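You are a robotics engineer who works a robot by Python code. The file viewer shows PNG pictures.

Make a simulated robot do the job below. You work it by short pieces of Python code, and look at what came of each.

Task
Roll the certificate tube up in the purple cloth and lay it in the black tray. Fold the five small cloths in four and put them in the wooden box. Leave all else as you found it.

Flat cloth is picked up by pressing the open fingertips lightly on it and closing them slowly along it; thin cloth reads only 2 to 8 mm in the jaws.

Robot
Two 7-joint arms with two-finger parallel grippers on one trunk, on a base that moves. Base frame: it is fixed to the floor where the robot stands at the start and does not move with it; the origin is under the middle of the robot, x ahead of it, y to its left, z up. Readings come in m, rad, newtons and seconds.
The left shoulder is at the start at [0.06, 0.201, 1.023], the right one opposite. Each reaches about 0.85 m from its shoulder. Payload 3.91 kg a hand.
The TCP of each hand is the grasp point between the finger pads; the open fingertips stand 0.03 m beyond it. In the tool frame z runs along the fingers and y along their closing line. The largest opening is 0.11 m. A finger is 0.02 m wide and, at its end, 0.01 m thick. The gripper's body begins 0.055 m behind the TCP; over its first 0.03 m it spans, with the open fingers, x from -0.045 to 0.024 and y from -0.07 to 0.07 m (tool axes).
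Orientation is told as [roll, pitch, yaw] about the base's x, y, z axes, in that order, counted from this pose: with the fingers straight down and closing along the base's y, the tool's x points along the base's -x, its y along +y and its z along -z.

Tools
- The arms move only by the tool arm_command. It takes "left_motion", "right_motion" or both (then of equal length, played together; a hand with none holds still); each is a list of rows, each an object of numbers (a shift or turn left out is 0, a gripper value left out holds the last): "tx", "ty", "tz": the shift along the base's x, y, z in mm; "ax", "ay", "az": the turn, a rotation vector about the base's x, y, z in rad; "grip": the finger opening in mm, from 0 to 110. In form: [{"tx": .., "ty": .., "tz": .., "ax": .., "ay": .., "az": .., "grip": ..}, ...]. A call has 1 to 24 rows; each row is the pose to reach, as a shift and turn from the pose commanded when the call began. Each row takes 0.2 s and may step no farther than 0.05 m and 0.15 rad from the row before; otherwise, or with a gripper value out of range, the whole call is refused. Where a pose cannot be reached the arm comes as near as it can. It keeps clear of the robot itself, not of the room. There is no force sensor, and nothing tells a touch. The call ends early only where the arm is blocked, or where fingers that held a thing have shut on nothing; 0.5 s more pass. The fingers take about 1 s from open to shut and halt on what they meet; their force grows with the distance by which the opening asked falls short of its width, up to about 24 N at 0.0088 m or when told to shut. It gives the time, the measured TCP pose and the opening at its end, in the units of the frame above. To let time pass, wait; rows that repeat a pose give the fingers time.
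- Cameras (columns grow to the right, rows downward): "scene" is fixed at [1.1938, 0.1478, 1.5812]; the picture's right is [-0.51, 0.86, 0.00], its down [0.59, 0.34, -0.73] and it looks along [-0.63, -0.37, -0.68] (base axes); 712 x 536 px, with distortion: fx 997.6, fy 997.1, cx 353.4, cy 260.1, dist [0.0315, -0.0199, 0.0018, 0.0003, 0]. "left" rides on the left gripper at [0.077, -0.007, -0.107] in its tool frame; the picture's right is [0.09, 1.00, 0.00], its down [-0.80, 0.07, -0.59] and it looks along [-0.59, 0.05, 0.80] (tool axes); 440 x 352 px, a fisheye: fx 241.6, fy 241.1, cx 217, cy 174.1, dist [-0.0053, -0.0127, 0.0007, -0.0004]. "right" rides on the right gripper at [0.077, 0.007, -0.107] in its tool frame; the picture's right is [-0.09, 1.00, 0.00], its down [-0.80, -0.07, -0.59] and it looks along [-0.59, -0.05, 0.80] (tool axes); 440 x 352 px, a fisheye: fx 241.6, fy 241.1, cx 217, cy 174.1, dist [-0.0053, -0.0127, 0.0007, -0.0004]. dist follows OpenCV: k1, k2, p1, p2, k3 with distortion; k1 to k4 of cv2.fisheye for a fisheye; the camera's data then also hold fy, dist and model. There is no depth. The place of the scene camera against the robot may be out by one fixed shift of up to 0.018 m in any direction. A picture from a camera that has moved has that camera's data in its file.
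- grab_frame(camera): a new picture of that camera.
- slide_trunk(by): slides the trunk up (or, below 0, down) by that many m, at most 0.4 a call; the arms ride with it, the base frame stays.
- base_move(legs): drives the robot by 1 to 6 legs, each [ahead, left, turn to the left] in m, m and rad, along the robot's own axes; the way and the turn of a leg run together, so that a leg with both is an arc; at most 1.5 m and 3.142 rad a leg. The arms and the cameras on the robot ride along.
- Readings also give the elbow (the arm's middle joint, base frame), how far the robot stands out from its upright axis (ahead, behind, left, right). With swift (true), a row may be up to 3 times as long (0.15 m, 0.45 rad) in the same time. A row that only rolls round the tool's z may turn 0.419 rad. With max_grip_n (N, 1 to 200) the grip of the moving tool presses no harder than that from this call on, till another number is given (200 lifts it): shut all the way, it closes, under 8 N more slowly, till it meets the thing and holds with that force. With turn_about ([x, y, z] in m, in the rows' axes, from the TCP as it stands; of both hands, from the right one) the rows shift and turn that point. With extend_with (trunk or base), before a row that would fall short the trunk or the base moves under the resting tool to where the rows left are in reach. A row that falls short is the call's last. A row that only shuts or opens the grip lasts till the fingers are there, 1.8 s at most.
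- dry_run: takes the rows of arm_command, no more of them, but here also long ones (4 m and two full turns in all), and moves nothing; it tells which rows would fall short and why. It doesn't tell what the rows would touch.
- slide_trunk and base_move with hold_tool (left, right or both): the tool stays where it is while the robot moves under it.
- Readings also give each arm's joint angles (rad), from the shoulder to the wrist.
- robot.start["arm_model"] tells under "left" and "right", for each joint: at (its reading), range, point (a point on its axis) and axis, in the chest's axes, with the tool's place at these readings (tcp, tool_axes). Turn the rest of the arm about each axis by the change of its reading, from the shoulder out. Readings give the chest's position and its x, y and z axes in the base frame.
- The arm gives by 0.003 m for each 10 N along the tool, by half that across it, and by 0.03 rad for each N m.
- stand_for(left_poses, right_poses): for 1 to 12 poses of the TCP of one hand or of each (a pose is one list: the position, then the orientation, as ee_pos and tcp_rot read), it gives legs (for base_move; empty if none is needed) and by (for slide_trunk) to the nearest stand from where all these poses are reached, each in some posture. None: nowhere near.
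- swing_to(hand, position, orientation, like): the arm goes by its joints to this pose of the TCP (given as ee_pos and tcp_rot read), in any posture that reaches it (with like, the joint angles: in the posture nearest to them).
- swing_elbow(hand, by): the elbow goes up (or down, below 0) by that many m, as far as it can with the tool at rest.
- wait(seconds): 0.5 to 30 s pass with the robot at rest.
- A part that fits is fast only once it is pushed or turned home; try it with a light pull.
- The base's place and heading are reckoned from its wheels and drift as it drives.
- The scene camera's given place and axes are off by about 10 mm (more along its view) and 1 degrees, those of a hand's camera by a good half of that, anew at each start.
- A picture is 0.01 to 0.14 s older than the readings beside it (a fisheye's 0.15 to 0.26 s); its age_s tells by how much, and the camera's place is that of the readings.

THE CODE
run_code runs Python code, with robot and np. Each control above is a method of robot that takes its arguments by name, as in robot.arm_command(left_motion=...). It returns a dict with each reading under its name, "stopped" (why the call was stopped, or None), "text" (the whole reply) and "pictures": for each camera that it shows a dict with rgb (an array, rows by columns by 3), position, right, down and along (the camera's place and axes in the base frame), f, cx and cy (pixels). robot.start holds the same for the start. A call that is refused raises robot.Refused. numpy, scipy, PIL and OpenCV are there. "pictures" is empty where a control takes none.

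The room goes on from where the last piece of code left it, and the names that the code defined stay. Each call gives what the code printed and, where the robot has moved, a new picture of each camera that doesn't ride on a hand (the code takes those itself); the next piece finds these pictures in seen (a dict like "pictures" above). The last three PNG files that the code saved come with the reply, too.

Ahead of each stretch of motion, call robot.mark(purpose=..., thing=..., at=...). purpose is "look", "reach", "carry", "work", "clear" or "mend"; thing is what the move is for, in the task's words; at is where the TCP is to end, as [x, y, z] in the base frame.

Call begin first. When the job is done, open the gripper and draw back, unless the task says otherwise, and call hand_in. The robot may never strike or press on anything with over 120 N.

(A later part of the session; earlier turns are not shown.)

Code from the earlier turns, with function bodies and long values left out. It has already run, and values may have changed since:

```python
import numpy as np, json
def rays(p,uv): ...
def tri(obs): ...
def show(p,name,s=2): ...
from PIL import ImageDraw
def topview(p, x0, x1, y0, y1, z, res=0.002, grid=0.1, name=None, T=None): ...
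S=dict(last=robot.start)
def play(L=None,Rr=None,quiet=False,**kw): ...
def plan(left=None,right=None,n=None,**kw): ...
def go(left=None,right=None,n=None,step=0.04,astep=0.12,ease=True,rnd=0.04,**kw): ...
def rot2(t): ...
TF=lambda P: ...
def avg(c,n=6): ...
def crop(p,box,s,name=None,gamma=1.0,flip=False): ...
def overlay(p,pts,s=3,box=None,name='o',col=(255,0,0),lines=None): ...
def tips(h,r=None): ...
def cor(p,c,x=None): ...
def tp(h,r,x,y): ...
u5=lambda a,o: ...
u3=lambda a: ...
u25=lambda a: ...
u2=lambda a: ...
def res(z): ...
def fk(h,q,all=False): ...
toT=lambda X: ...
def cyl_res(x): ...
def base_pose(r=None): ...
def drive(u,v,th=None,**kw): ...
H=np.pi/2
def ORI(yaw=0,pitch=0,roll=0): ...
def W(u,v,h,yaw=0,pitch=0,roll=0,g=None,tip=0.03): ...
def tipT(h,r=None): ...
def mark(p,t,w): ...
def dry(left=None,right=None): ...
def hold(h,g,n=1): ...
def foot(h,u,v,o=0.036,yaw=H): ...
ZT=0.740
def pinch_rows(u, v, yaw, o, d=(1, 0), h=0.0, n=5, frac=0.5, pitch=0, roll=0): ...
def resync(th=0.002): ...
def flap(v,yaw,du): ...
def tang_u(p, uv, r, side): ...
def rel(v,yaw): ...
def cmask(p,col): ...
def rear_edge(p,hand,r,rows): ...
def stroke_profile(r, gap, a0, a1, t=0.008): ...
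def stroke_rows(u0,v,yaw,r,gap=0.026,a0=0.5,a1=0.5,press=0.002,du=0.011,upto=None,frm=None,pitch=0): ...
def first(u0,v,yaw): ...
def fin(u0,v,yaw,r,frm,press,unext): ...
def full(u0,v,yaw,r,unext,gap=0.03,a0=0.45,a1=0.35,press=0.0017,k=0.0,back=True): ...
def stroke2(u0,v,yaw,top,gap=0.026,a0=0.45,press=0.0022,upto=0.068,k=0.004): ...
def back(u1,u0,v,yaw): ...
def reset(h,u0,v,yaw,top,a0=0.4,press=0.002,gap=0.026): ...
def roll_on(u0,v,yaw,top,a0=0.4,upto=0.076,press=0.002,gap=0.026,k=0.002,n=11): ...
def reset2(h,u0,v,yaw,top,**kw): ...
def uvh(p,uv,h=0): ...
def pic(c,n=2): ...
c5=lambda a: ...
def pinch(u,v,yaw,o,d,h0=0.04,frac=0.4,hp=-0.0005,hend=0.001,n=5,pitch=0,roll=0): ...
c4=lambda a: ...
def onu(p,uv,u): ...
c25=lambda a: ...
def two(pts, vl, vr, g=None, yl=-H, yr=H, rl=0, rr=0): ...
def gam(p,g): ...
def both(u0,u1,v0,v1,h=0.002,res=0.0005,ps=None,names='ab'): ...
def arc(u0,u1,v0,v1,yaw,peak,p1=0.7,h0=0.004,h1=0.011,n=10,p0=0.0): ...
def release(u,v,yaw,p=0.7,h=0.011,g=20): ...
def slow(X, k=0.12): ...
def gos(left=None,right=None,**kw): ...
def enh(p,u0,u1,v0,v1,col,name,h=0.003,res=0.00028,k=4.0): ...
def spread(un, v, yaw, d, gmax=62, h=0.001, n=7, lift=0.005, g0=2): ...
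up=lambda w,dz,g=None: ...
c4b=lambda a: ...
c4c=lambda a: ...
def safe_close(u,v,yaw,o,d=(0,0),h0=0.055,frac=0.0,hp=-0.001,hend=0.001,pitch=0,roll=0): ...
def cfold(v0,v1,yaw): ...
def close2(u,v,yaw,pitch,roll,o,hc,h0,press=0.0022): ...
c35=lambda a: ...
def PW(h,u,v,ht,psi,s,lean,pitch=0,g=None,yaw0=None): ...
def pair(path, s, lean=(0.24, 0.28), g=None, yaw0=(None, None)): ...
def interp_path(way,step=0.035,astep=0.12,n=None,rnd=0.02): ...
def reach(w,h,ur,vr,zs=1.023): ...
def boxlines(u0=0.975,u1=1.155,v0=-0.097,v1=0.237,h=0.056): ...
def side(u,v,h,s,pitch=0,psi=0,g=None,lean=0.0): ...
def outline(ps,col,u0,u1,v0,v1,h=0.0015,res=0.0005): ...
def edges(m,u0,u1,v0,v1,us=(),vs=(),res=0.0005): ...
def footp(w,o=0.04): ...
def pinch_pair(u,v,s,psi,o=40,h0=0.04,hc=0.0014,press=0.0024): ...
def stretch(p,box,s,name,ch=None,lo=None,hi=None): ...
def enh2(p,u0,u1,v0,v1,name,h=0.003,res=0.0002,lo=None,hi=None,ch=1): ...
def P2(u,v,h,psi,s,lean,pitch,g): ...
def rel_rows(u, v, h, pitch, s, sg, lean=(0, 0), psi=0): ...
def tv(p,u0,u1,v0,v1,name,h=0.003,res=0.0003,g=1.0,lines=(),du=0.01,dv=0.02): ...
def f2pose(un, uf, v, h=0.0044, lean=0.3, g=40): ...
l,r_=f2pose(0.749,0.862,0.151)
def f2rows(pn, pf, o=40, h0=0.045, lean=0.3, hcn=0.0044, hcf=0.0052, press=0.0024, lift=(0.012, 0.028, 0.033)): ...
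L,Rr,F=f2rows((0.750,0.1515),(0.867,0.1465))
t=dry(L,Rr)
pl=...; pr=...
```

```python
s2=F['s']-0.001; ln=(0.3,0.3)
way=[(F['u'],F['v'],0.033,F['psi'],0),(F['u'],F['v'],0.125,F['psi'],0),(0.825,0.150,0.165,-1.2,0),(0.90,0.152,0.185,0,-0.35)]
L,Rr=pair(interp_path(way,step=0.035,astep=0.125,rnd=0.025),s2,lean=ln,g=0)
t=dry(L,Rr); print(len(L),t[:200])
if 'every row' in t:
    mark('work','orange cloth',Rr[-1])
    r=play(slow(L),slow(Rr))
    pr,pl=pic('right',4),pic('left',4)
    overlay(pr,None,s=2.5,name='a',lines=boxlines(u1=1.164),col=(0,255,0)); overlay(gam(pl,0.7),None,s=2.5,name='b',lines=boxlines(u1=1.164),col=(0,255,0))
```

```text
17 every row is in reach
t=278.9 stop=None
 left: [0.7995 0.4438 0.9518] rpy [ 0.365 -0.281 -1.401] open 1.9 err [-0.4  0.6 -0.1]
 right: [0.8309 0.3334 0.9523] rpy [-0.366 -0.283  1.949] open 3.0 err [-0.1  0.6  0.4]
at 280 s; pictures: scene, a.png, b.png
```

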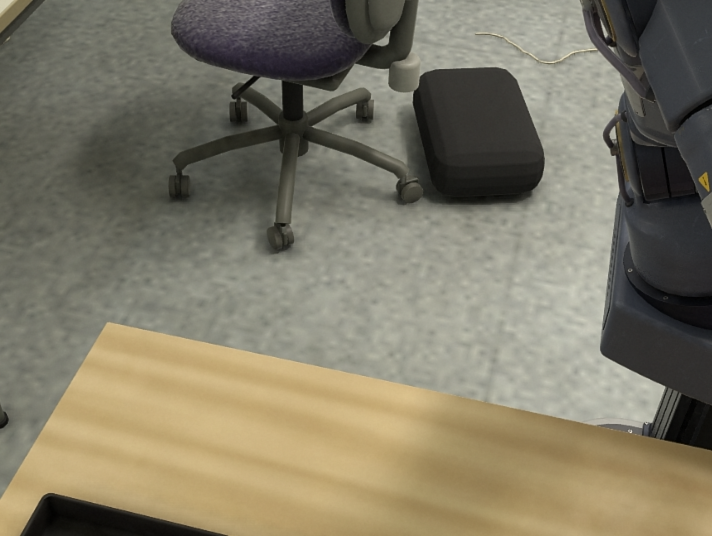

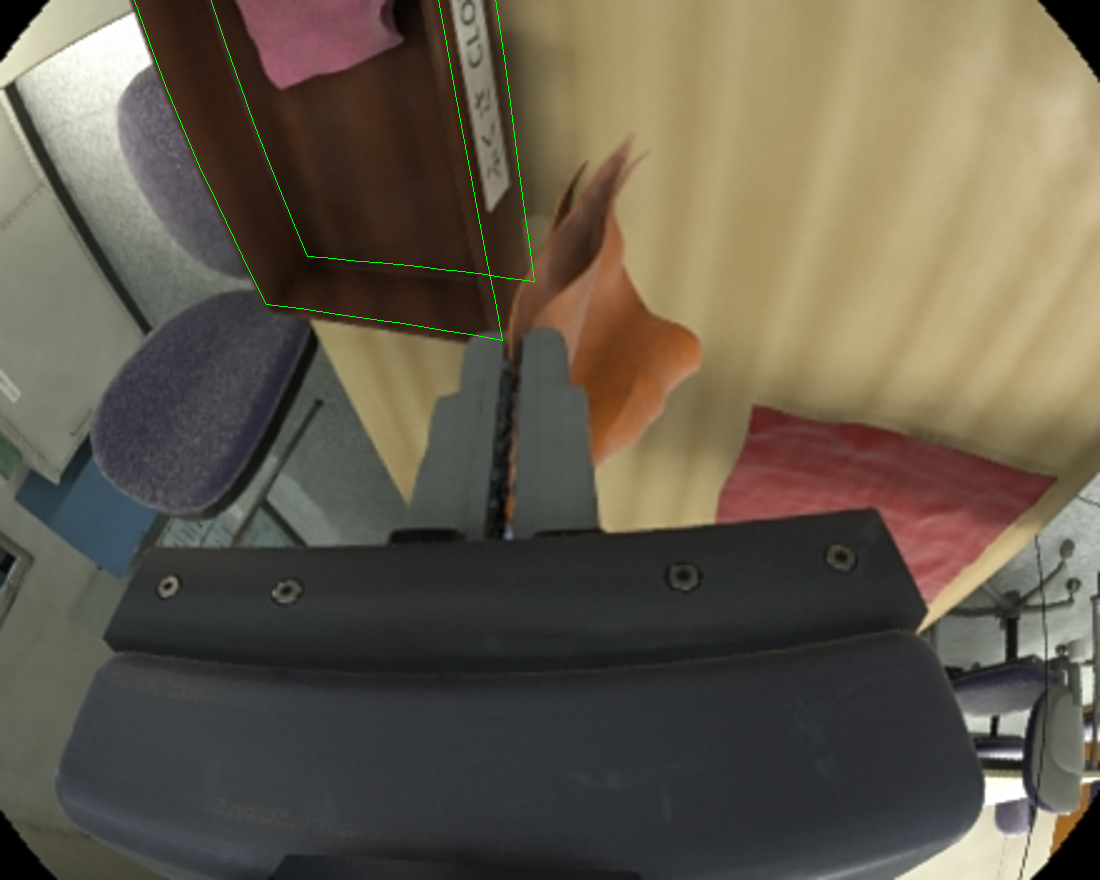

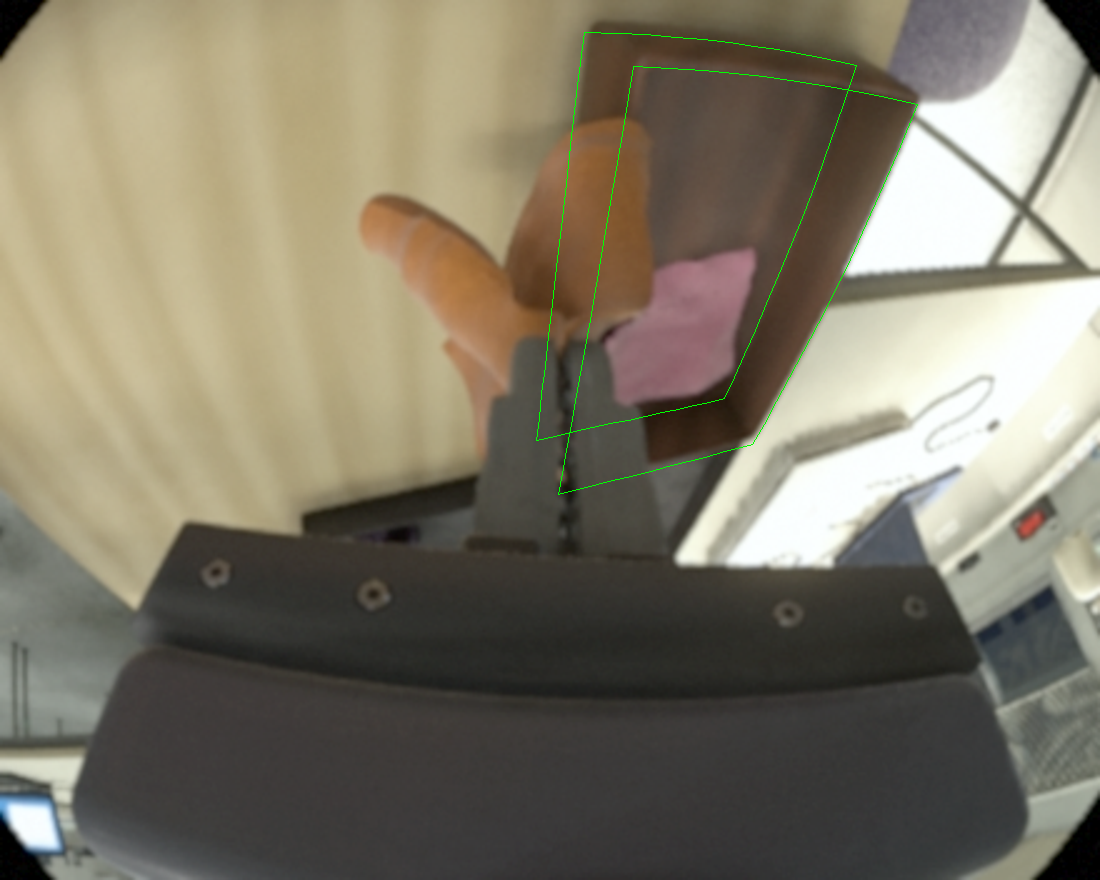

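```python
print(S['last']['clock'],tipT('left'),tipT('right'),S['last']['left_opening'],S['last']['right_opening'])
pr,pl=pic('right',4),pic('left',4)
def onsphere(p,uv,c,R):
    d=rays(p,[uv])[0]; o=np.array(p['position']); m=o-c; b=m@d; t=-b+np.sqrt(max(b*b-(m@m-R*R),0)); return np.round(toT(o+t*d)-[0,0,ZT],3)
tl=TF(tipT('left')+[0,0,ZT]); tr=TF(tipT('right')+[0,0,ZT])
for nm,uv in (('near arm',(375,210)),('far arm',(615,125)),('far arm b',(648,140))):
    print(nm,onsphere(pl,u25(uv),tl,0.12))
X,e=tri([(pl,u25((366,215))),(pr,u25((700,350)))]); print('near arm tri',np.round(toT(X)-[0,0,ZT],3),e)
for uv in ((632,135),(648,152),(585,163)): print('open corner',onsphere(pr,u25(uv),tr,0.112))
print('box left wall',uvh(pl,u25([(630,48),(760,55),(905,92)]),0.056).tolist(), uvh(pr,u25([(270,305),(400,328),(500,343)]),0.056).tolist())
show(gam(pr,0.8),'a',2.5); show(gam(pl,0.8),'b',2.5)
```

```text
278.9 [0.89980467 0.20116956 0.18487542] [0.90008636 0.10413095 0.18540131] 0.0019 0.003
near arm [0.865 0.187 0.071]
far arm [0.958 0.22  0.082]
far arm b [0.969 0.217 0.088]
near arm tri [0.86  0.191 0.081] [np.float64(0.0008050189192913519), np.float64(0.000805018919291321)]
open corner [0.894 0.089 0.075]
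open corner [0.888 0.096 0.074]
open corner [0.913 0.104 0.074]
box left wall [[0.9722, 0.2455], [1.0386, 0.2479], [1.1492, 0.2429]] [[1.1603, 0.2377], [1.0471, 0.2418], [0.977, 0.2402]]
at 280 s; pictures: a.png, b.png
```

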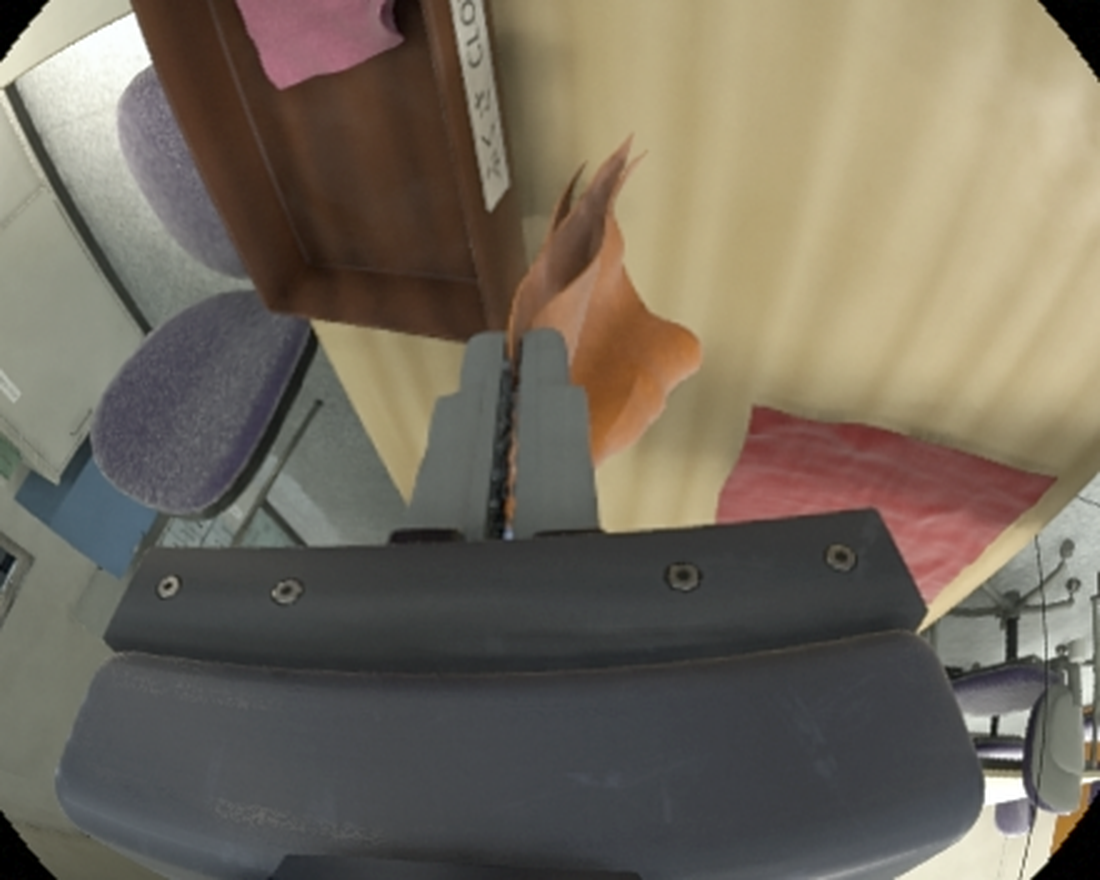

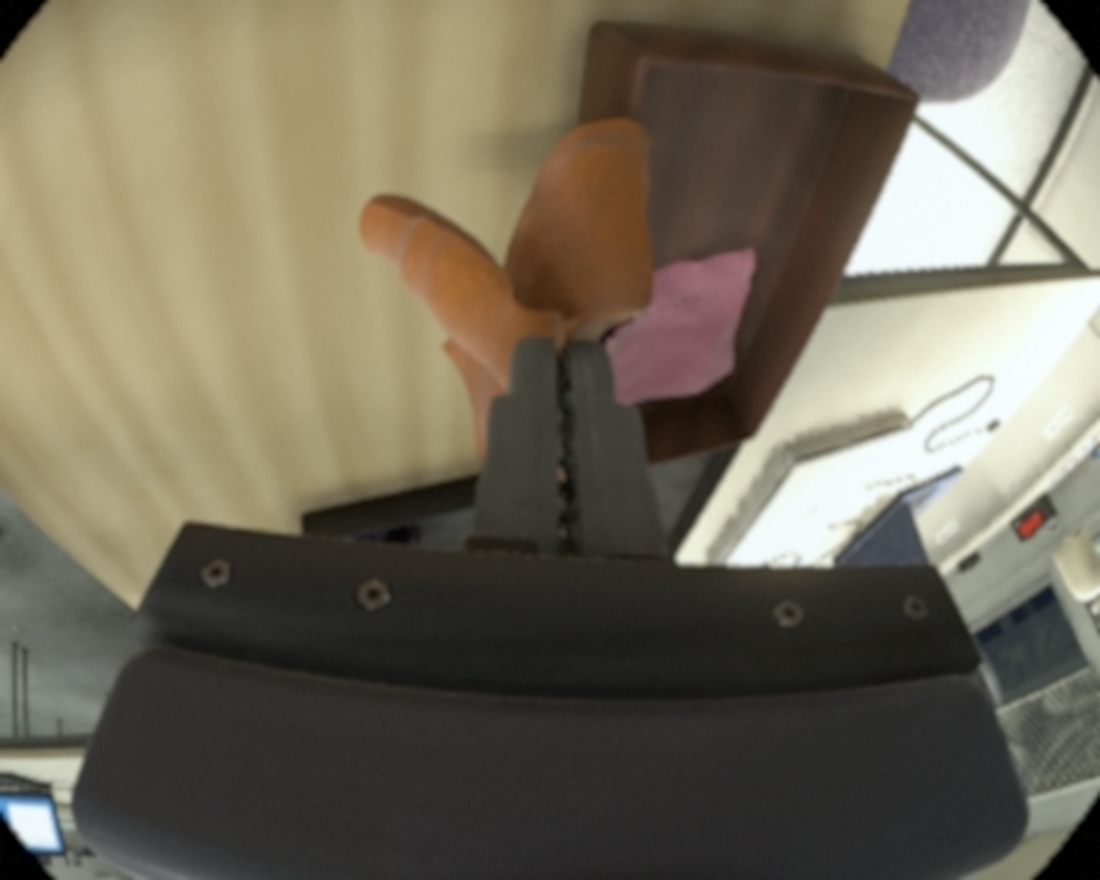

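```python
vb=0.155
wayA=[(0.90,0.1526,0.185,0,-0.35),(1.05,vb,0.188,0,-0.75),(1.205,vb,0.183,0,-1.12)]
wayB=[(1.205,vb,0.183,0,-1.12),(1.208,vb,0.135,0,-1.12),(1.15,vb,0.10,0,-0.9),(1.08,vb,0.065,0,-0.55),(1.032,vb,0.018,0,-0.33)]
La,Ra=pair(interp_path(wayA,step=0.04,astep=0.125),s2,lean=ln,g=0)
Lb,Rb=pair(interp_path(wayB,step=0.025,astep=0.11,rnd=0.015),s2,lean=ln,g=0)
print(len(La),len(Lb),[round(float(reach(w,'left',0.33,0.1506)),3) for w in La+Lb])
print(dry(La+Lb[:24-len(La)],Ra+Rb[:24-len(La)])[:400])
vol=[[TF([u,v,ZT+h]) for u,v,h in ((1.28,0.07,0.02),(1.28,0.25,0.02),(1.28,0.25,0.2),(1.28,0.07,0.2),(1.28,0.07,0.02))]]
overlay(gam(pr,0.8),None,s=2,name='a',lines=vol,col=(0,255,0)); overlay(gam(pl,0.9),None,s=2,name='b',lines=vol,col=(0,255,0))
```

```text
9 12 [0.465, 0.48, 0.496, 0.513, 0.533, 0.556, 0.581, 0.608, 0.619, 0.621, 0.623, 0.617, 0.605, 0.595, 0.588, 0.584, 0.581, 0.579, 0.579, 0.578, 0.579]
every row is in reach
at 280 s; pictures: scene, a.png, b.png
```

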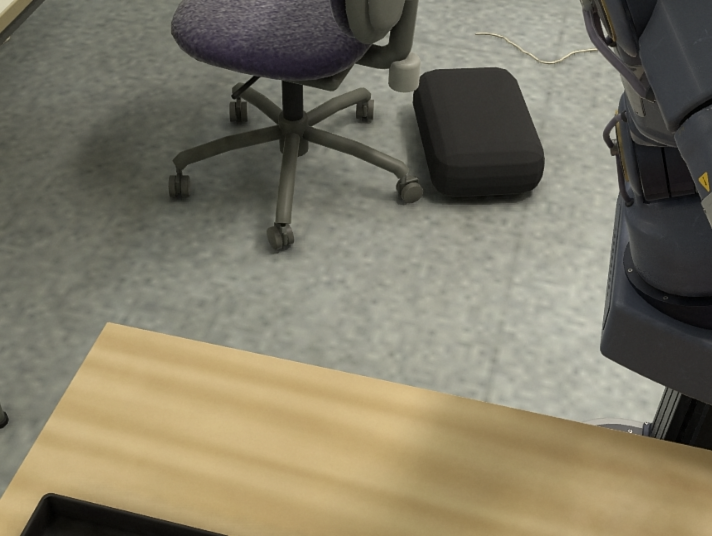

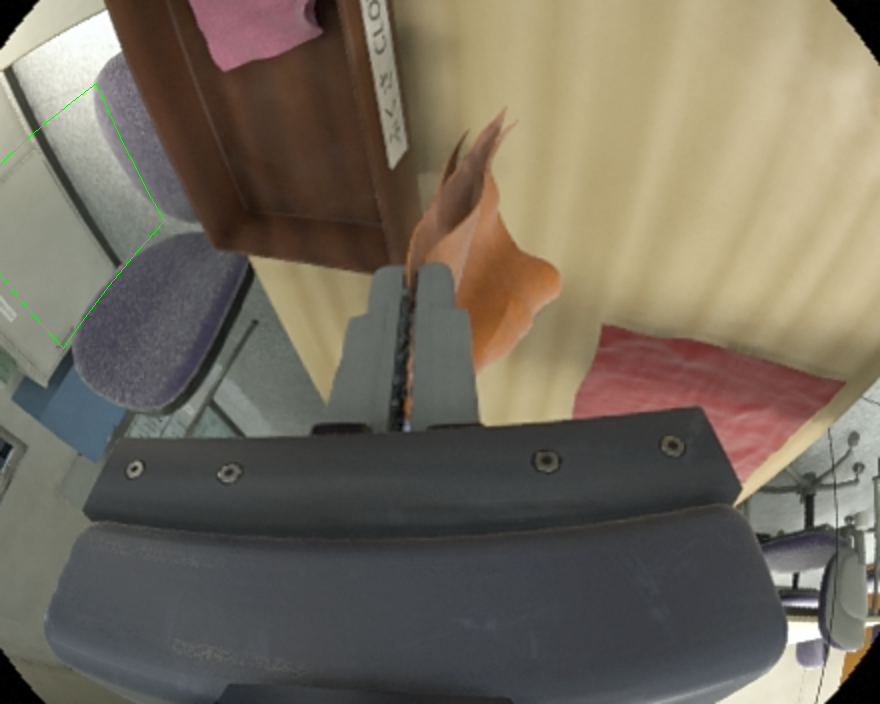

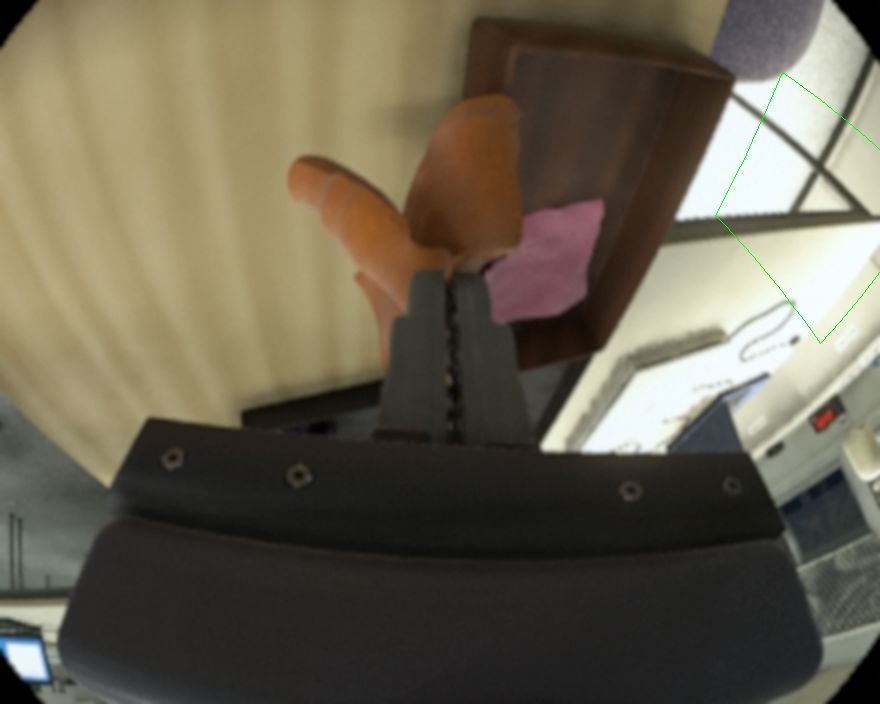

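```python
mark('carry','orange cloth',Rb[-1])
r=play(slow(La),slow(Ra))
pr,pl=pic('right',4),pic('left',4)
show(gam(pr,0.8),'a',2.5); show(gam(pl,0.8),'b',2.5)
```

```text
t=282.9 stop=None
 left: [1.0774 0.5245 0.9359] rpy [ 1.14  -0.131 -1.567] open 1.9 err [ 0.2 -0.1  0.4]
 right: [1.1091 0.4148 0.9353] rpy [-1.136 -0.131  2.117] open 3.0 err [ 0.7  0.6 -0.2]
at 284 s; pictures: scene, a.png, b.png
```

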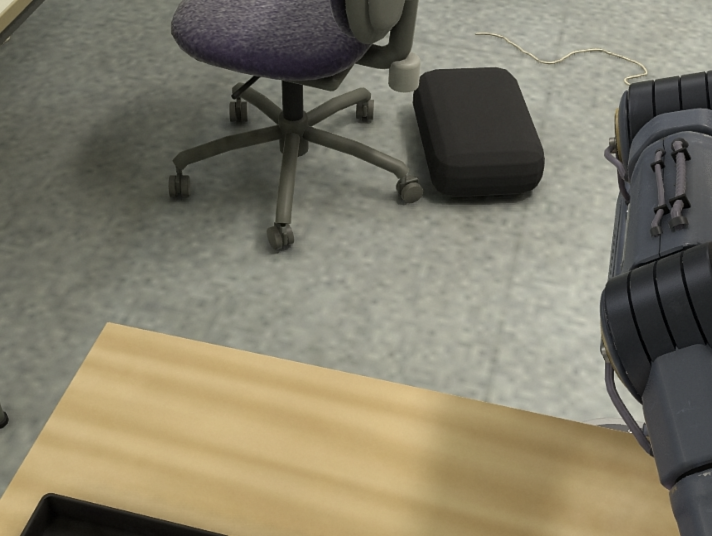

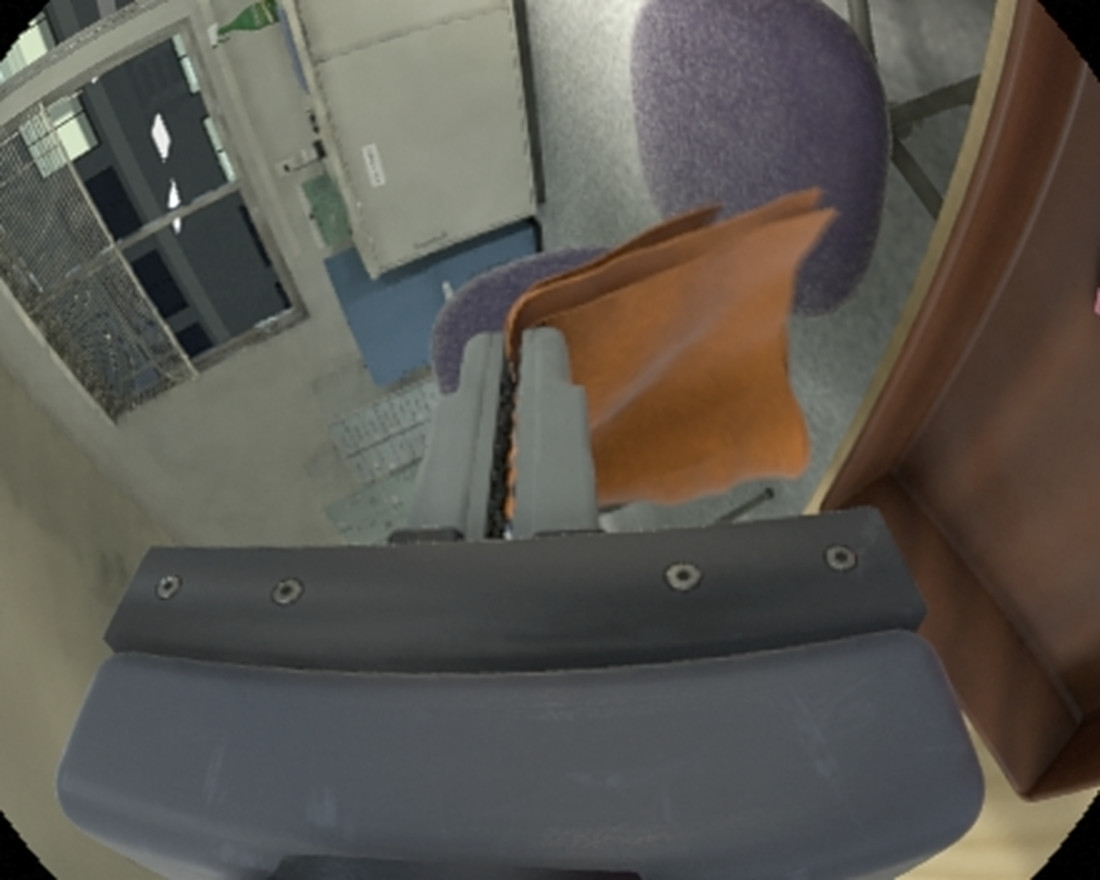

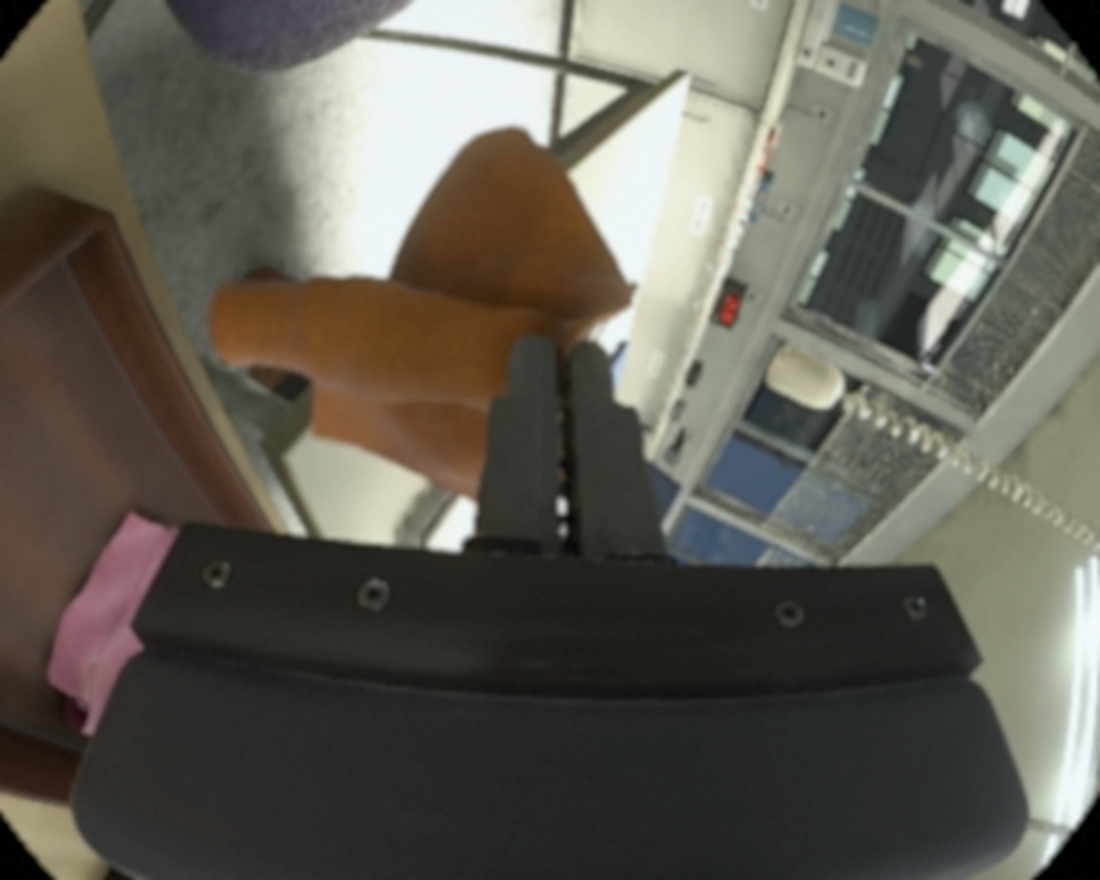

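```python
X,e=tri([(pl,u25((218,345))),(pr,u25((805,455)))]); print('near arm',np.round(toT(X)-[0,0,ZT],3),e)
tl=TF(tipT('left')+[0,0,ZT]); tr=TF(tipT('right')+[0,0,ZT])
print(onsphere(pl,u25((212,320)),tl,0.115),onsphere(pl,u25((515,128)),tl,0.12),onsphere(pr,u25((836,212)),tr,0.108),onsphere(pr,u25((722,205)),tr,0.108))
print('far rim',uvh(pr,u25([(1005,80),(930,290),(830,500)]),0.056).tolist(),uvh(pl,u25([(108,212),(180,390),(270,520)]),0.056).tolist())
```

```text
near arm [1.174 0.189 0.08 ] [np.float64(0.0006587345284769428), np.float64(0.0006587345284768208)]
[1.179 0.193 0.072] [1.302 0.217 0.114] [1.198 0.089 0.077] [1.244 0.112 0.082]
far rim [[1.1658, 0.0289], [1.1668, 0.1048], [1.1644, 0.233]] [[1.1655, 0.2407], [1.1628, 0.1648], [1.1695, 0.0594]]
at 284 s; pictures: none, as the robot has not moved
```

```python
wayB=[(1.205,vb,0.183,0,-1.12),(1.214,vb,0.135,0,-1.12),(1.15,vb,0.10,0,-0.9),(1.08,vb,0.065,0,-0.55),(1.032,vb,0.018,0,-0.33)]
Lb,Rb=pair(interp_path(wayB,step=0.023,astep=0.10,rnd=0.015),s2,lean=ln,g=0)
t=dry(Lb,Rb); print(len(Lb),t[:200])
if 'every row' in t:
    mark('carry','orange cloth',Rb[-1])
    r=play(slow(Lb),slow(Rb))
    pr,pl=pic('right',4),pic('left',4)
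    show(gam(pr,0.8),'a',2.5); show(gam(pl,0.7),'b',2.5)
```

```text
13 every row is in reach
t=288.2 stop=None
 left: [0.9266 0.482  0.7846] rpy [ 0.344 -0.283 -1.394] open 1.9 err [-0.  -0.1 -0.5]
 right: [0.9572 0.3723 0.7872] rpy [-0.347 -0.283  1.948] open 3.0 err [-0.6  0.6  2.1]
at 288 s; pictures: scene, a.png, b.png
```

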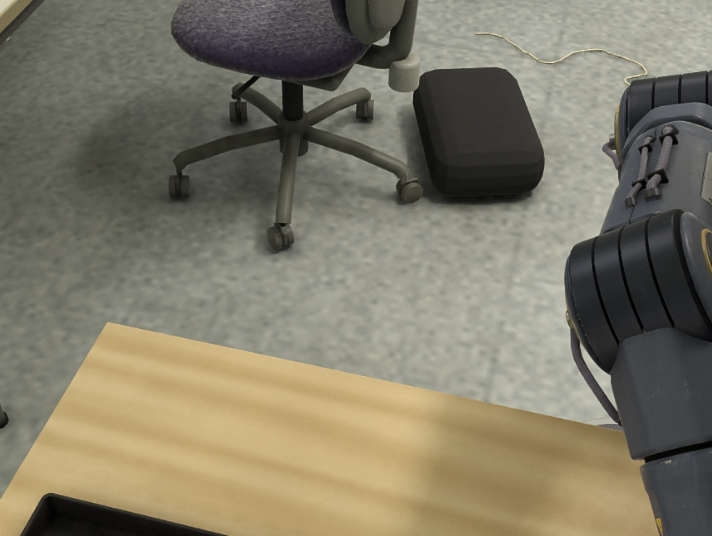

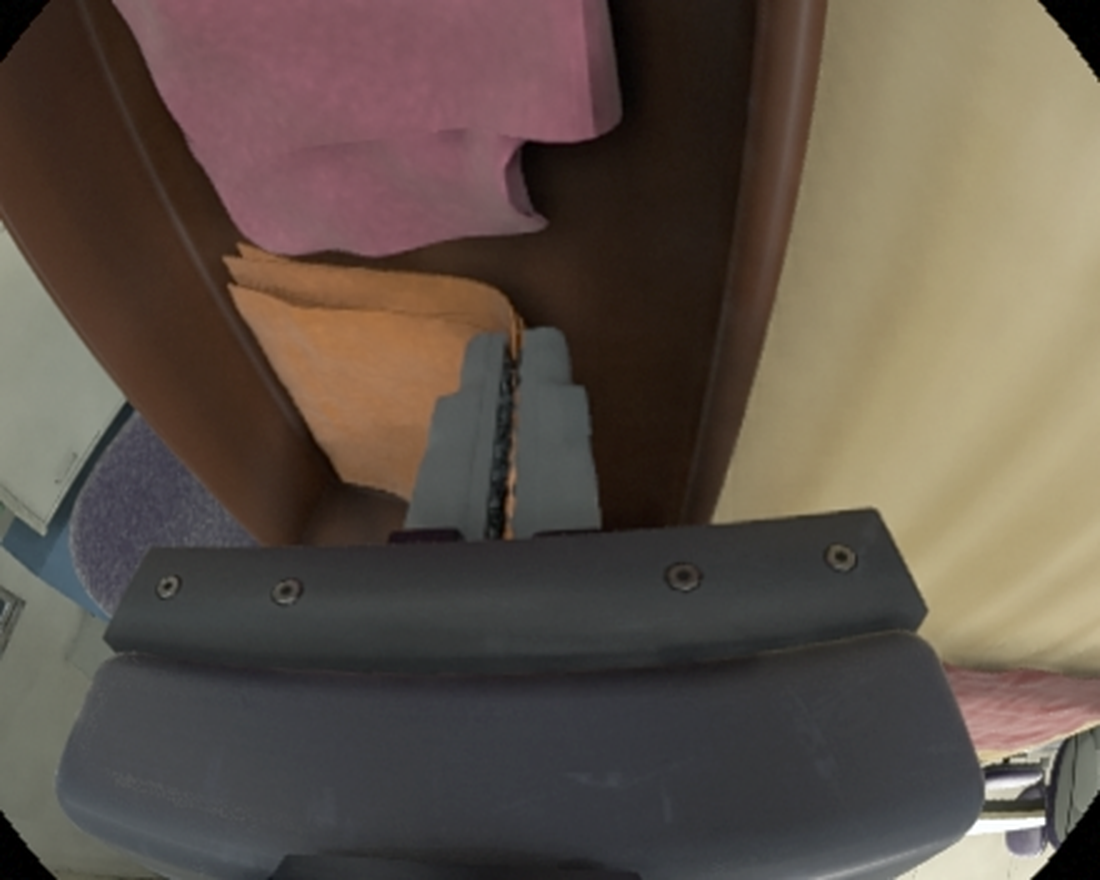

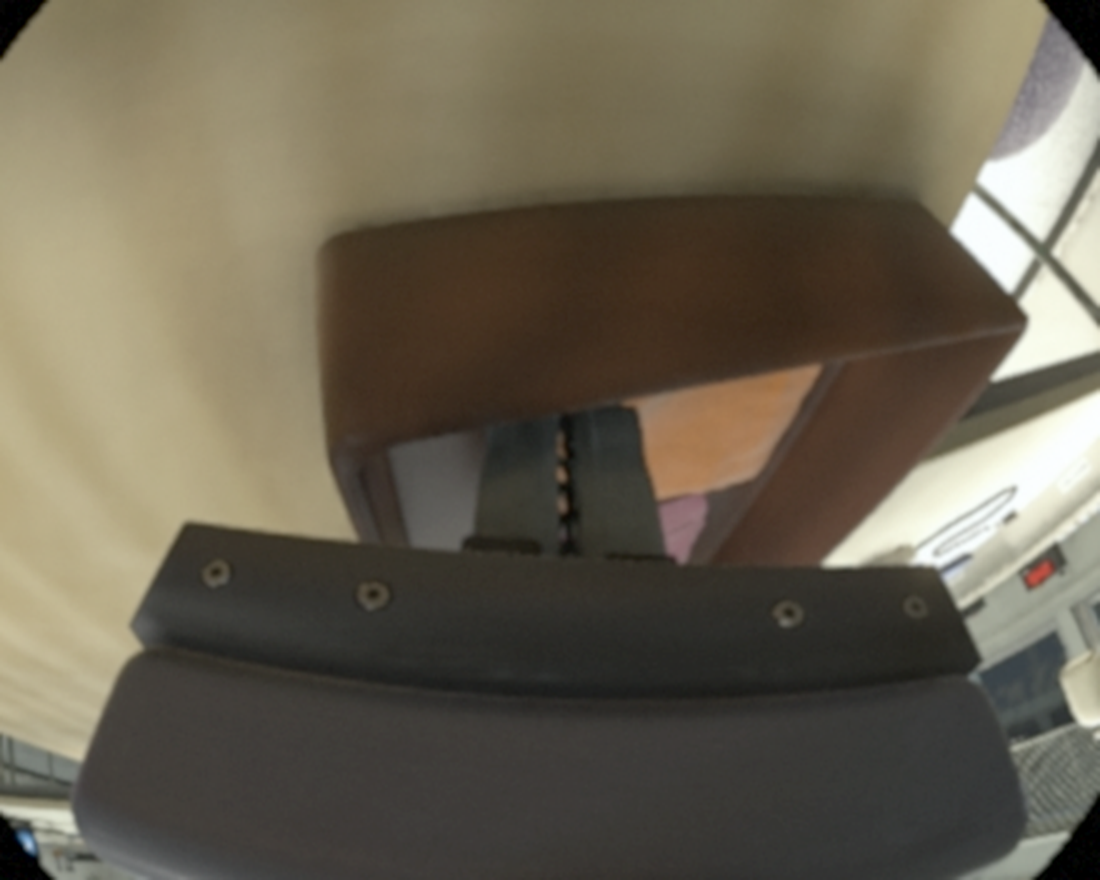

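```python
def box_release(v,s,ln,h=0.018,u=1.032,hend=0.15):
    path=[(u,v,h+0.001,0,-0.33,18),(u,v,h+0.002,0,-0.33,18),(u-0.003,v,h+0.007,0,-0.33,18),(u-0.010,v,h+0.019,0,-0.33,18),(u-0.016,v,h+0.043,0,-0.33,20),(u-0.02,v,max(0.095,h+0.07),0,-0.33,26),(u-0.024,v,0.13,0,-0.33,34),(u-0.027,v,hend,0,-0.33,40)]
    return pair(path,s,lean=ln)
L,Rr=box_release(vb,s2,ln)
mark('clear','orange cloth',Rr[-1])
r=play(slow(L),slow(Rr))
pr,pl=pic('right',4),pic('left',4)
show(gam(pr,0.75),'c',2)
tv(pr,0.96,1.19,-0.10,0.26,'a',h=0.012,res=0.00035,g=0.8,du=0.02); tv(pl,0.96,1.19,-0.10,0.26,'b',h=0.012,res=0.00035,g=0.7,du=0.02)
```

```text
t=291.0 stop=None
 left: [0.9007 0.4748 0.9169] rpy [ 0.346 -0.283 -1.393] open 39.9 err [ 0.1  0.  -0.2]
 right: [0.9321 0.3651 0.9165] rpy [-0.346 -0.285  1.946] open 40.3 err [ 0.3  0.8 -0.6]
at 291 s; pictures: scene, c.png, a.png, b.png
```

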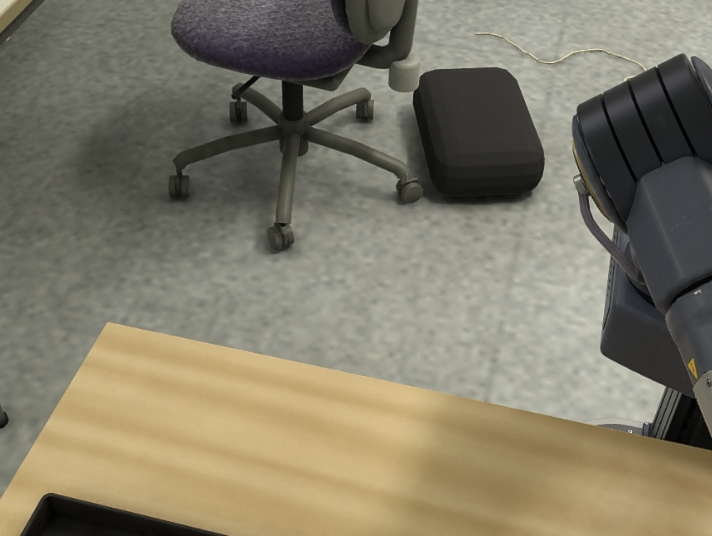

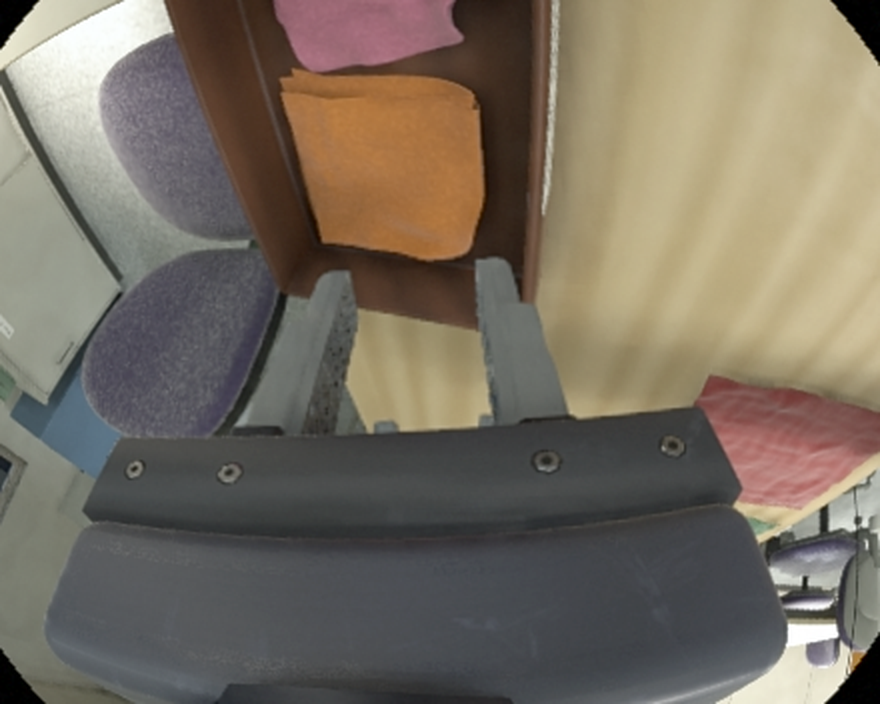

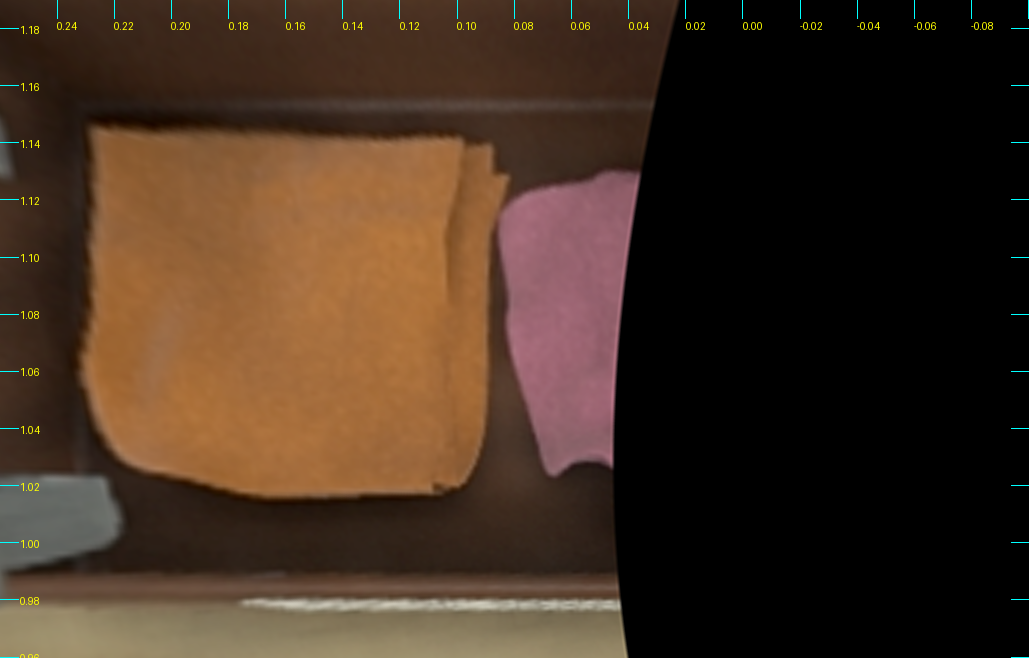

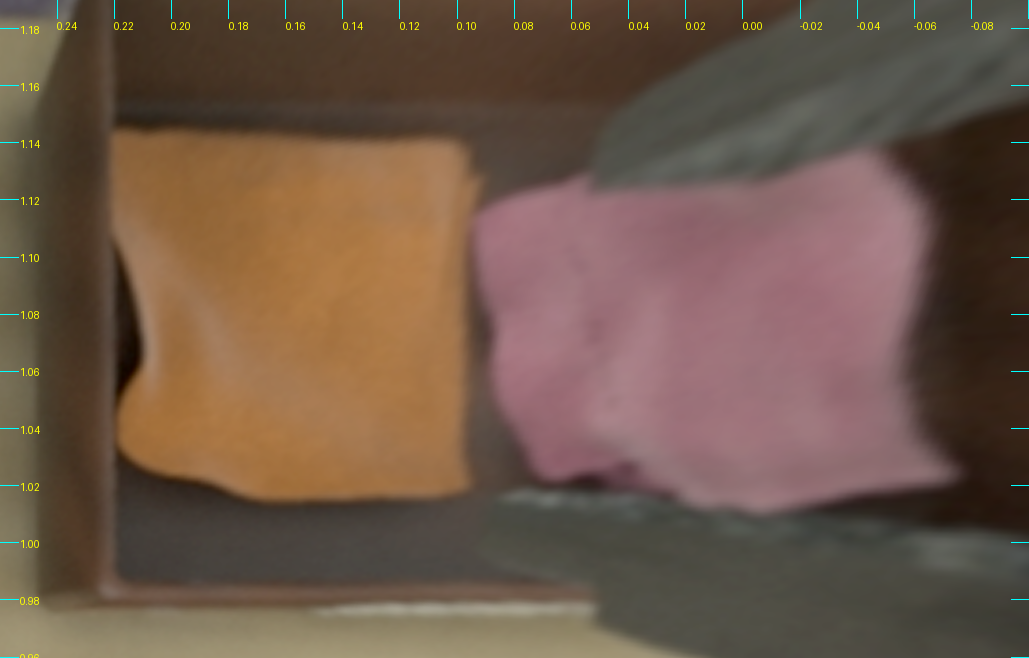

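```python
l,r_=side(0.686,0.440,0.05,0.222,g=40)
mark('reach','red cloth',r_)
r=drive(0.33,0.44)
lm,rm=side(0.80,0.440,0.125,0.19,pitch=-0.12,g=40,lean=0.1)
L,Rr=plan([lm,l],[rm,r_],step=0.04,astep=0.12,rnd=0.05)
t=dry(L,Rr); print(len(L),t[:200])
if 'every row' in t:
    r=play(slow(L),slow(Rr))
    pr,pl=pic('right',4),pic('left',4)
    B=(0.52,0.86,0.27,0.61)
    tv(pr,*B,'a',h=0.0015,res=0.0004,du=0.02); tv(pl,*B,'b',h=0.0015,res=0.0004,g=0.75,du=0.02)
    for m in outline((pr,pl),'red',*B): print(edges(m,*B,us=(0.58,0.63,0.665,0.70,0.75,0.80),vs=(0.325,0.35,0.38,0.41,0.44,0.47,0.50,0.53,0.555)))
```

```text
base [0.3291 0.4385 0.    ] 0.2786 [0.192, 0.513, 0.281] None
10 every row is in reach
t=295.8 stop=None
 left: [0.5102 0.717  0.8199] rpy [ 0.     0.002 -1.295] open 39.9 err [-0.4  0.4 -0.1]
 right: [0.5704 0.5032 0.8205] rpy [0.    0.003 1.848] open 40.3 err [-0.5  0.3  0.5]
{'u0.580': (0.3122, 0.4438), 'u0.630': (0.3107, 0.3898), 'u0.665': (0.3077, 0.4442), 'u0.700': (0.3072, 0.4442), 'u0.750': (0.3107, 0.3668), 'u0.800': (0.3142, 0.4338), 'v0.325': (0.5568, 0.8148), 'v0.350': (0.5568, 0.8148), 'v0.380': (0.5598, 0.8158), 'v0.410': (0.5602, 0.8172), 'v0.440': (0.5588, 0.8182)}
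{'u0.580': (0.4292, 0.5678), 'u0.630': (0.5032, 0.5678), 'u0.665': (0.4288, 0.5688), 'u0.700': (0.4292, 0.5672), 'u0.750': (0.5122, 0.5658), 'u0.800': (0.4378, 0.5708), 'v0.440': (0.5592, 0.8142), 'v0.470': (0.5592, 0.8148), 'v0.500': (0.5578, 0.8122), 'v0.530': (0.5562, 0.8098), 'v0.555': (0.5518, 0.8098)}
at 296 s; pictures: scene, a.png, b.png
```

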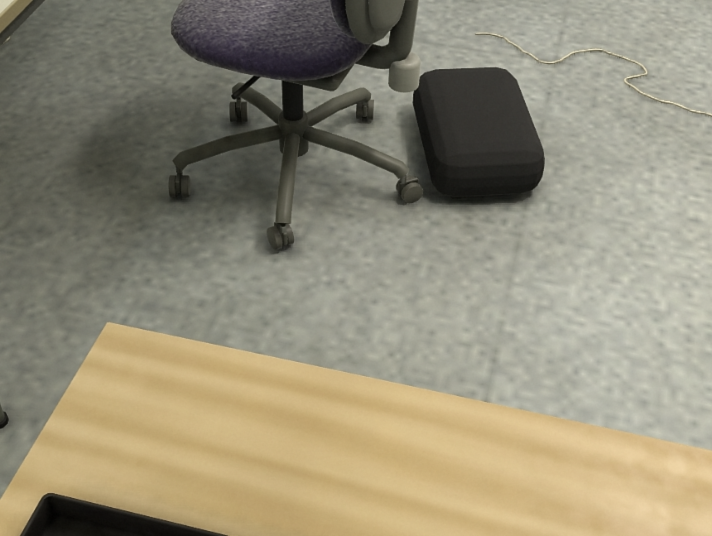

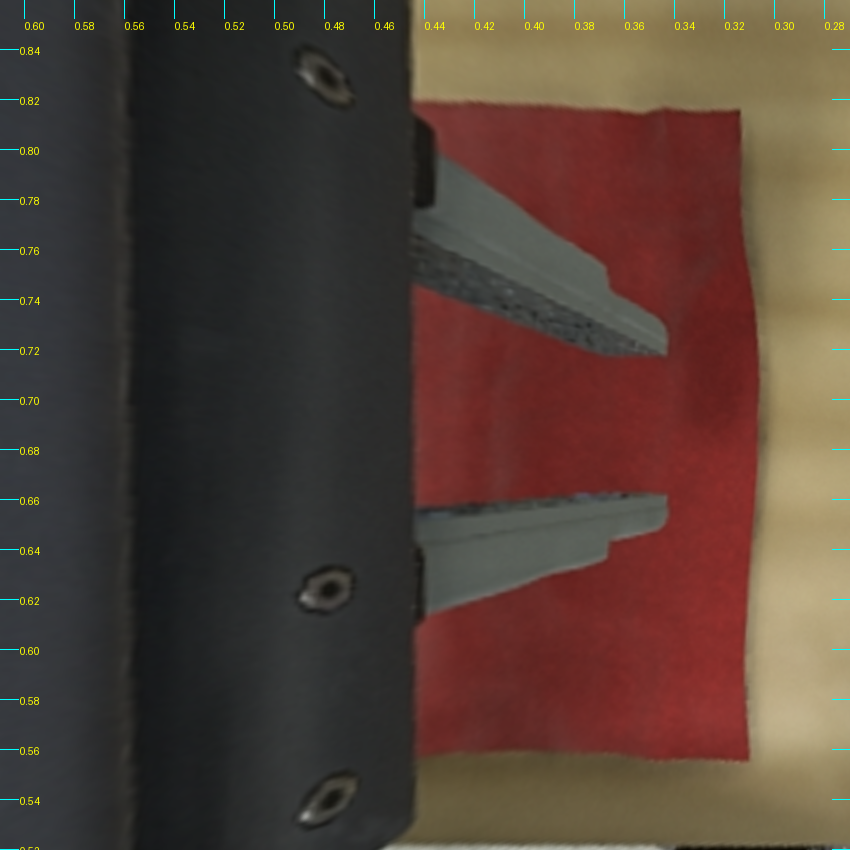

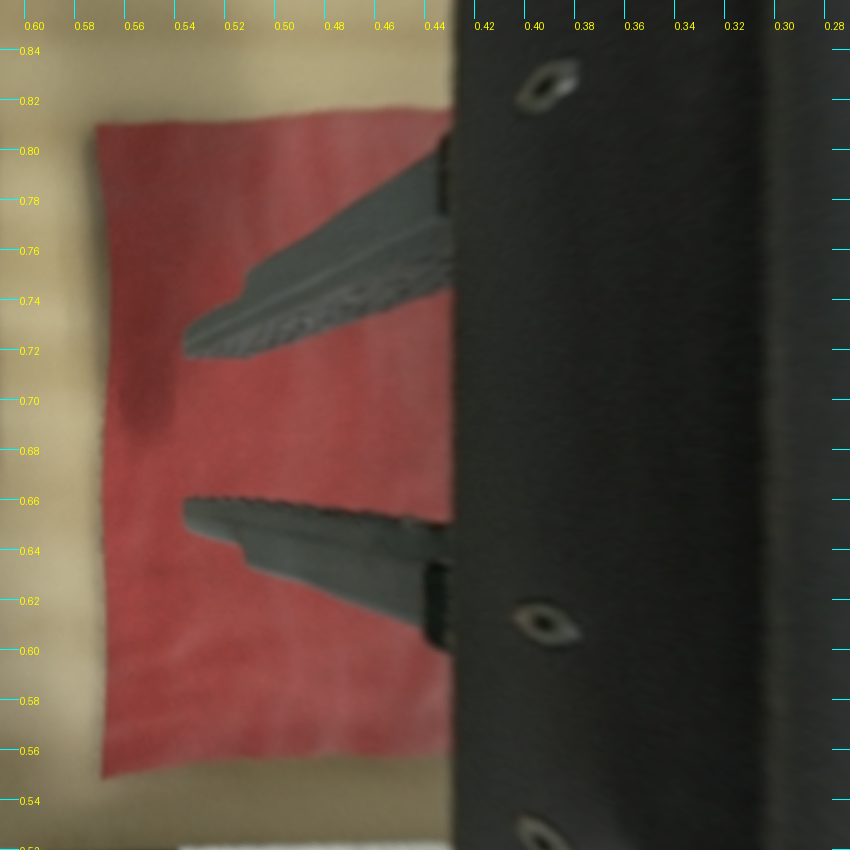

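```python
rc=dict(u=0.681,v=0.438,s=0.2205,psi=0.022)
L,Rr=pinch_pair(rc['u'],rc['v'],rc['s'],rc['psi'],h0=0.05)
mark('reach','red cloth',Rr[-1])
r=play(L,Rr)
ok=lambda r,t=0.0012: (not r['stopped']) and min(r['left_opening'],r['right_opening'])>t
s1=rc['s']-0.001
if ok(r):
    way=[(rc['u'],rc['v'],0.0014,rc['psi'],0),(rc['u'],rc['v'],0.11,rc['psi'],0.02),(0.658,0.4385,0.146,0.003,0.25)]
    L,Rr=pair(interp_path(way,step=0.028,astep=0.1,rnd=0.02),s1,lean=(0,0),g=0)
    mark('work','red cloth',Rr[-1])
    r=play(slow(L),slow(Rr))
    pr,pl=pic('right',3),pic('left',3)
    show(pr,'a',2); show(gam(pl,0.75),'b',2)
```

```text
t=304.5 stop=None
 left: [0.5034 0.7119 0.7723] rpy [ 0.004  0.002 -1.272] open 1.9 err [-0.8  0.   0.9]
 right: [0.5679 0.5016 0.7719] rpy [0.002 0.004 1.868] open 2.3 err [-0.8  0.6  0.5]
t=306.6 stop=None
 left: [0.4908 0.7083 0.9157] rpy [-0.248  0.002 -1.29 ] open 1.9 err [-0.4  0.   0.6]
 right: [0.5506 0.498  0.916 ] rpy [0.248 0.002 1.854] open 2.3 err [-0.9  0.8  0.9]
at 308 s; pictures: scene, a.png, b.png
```

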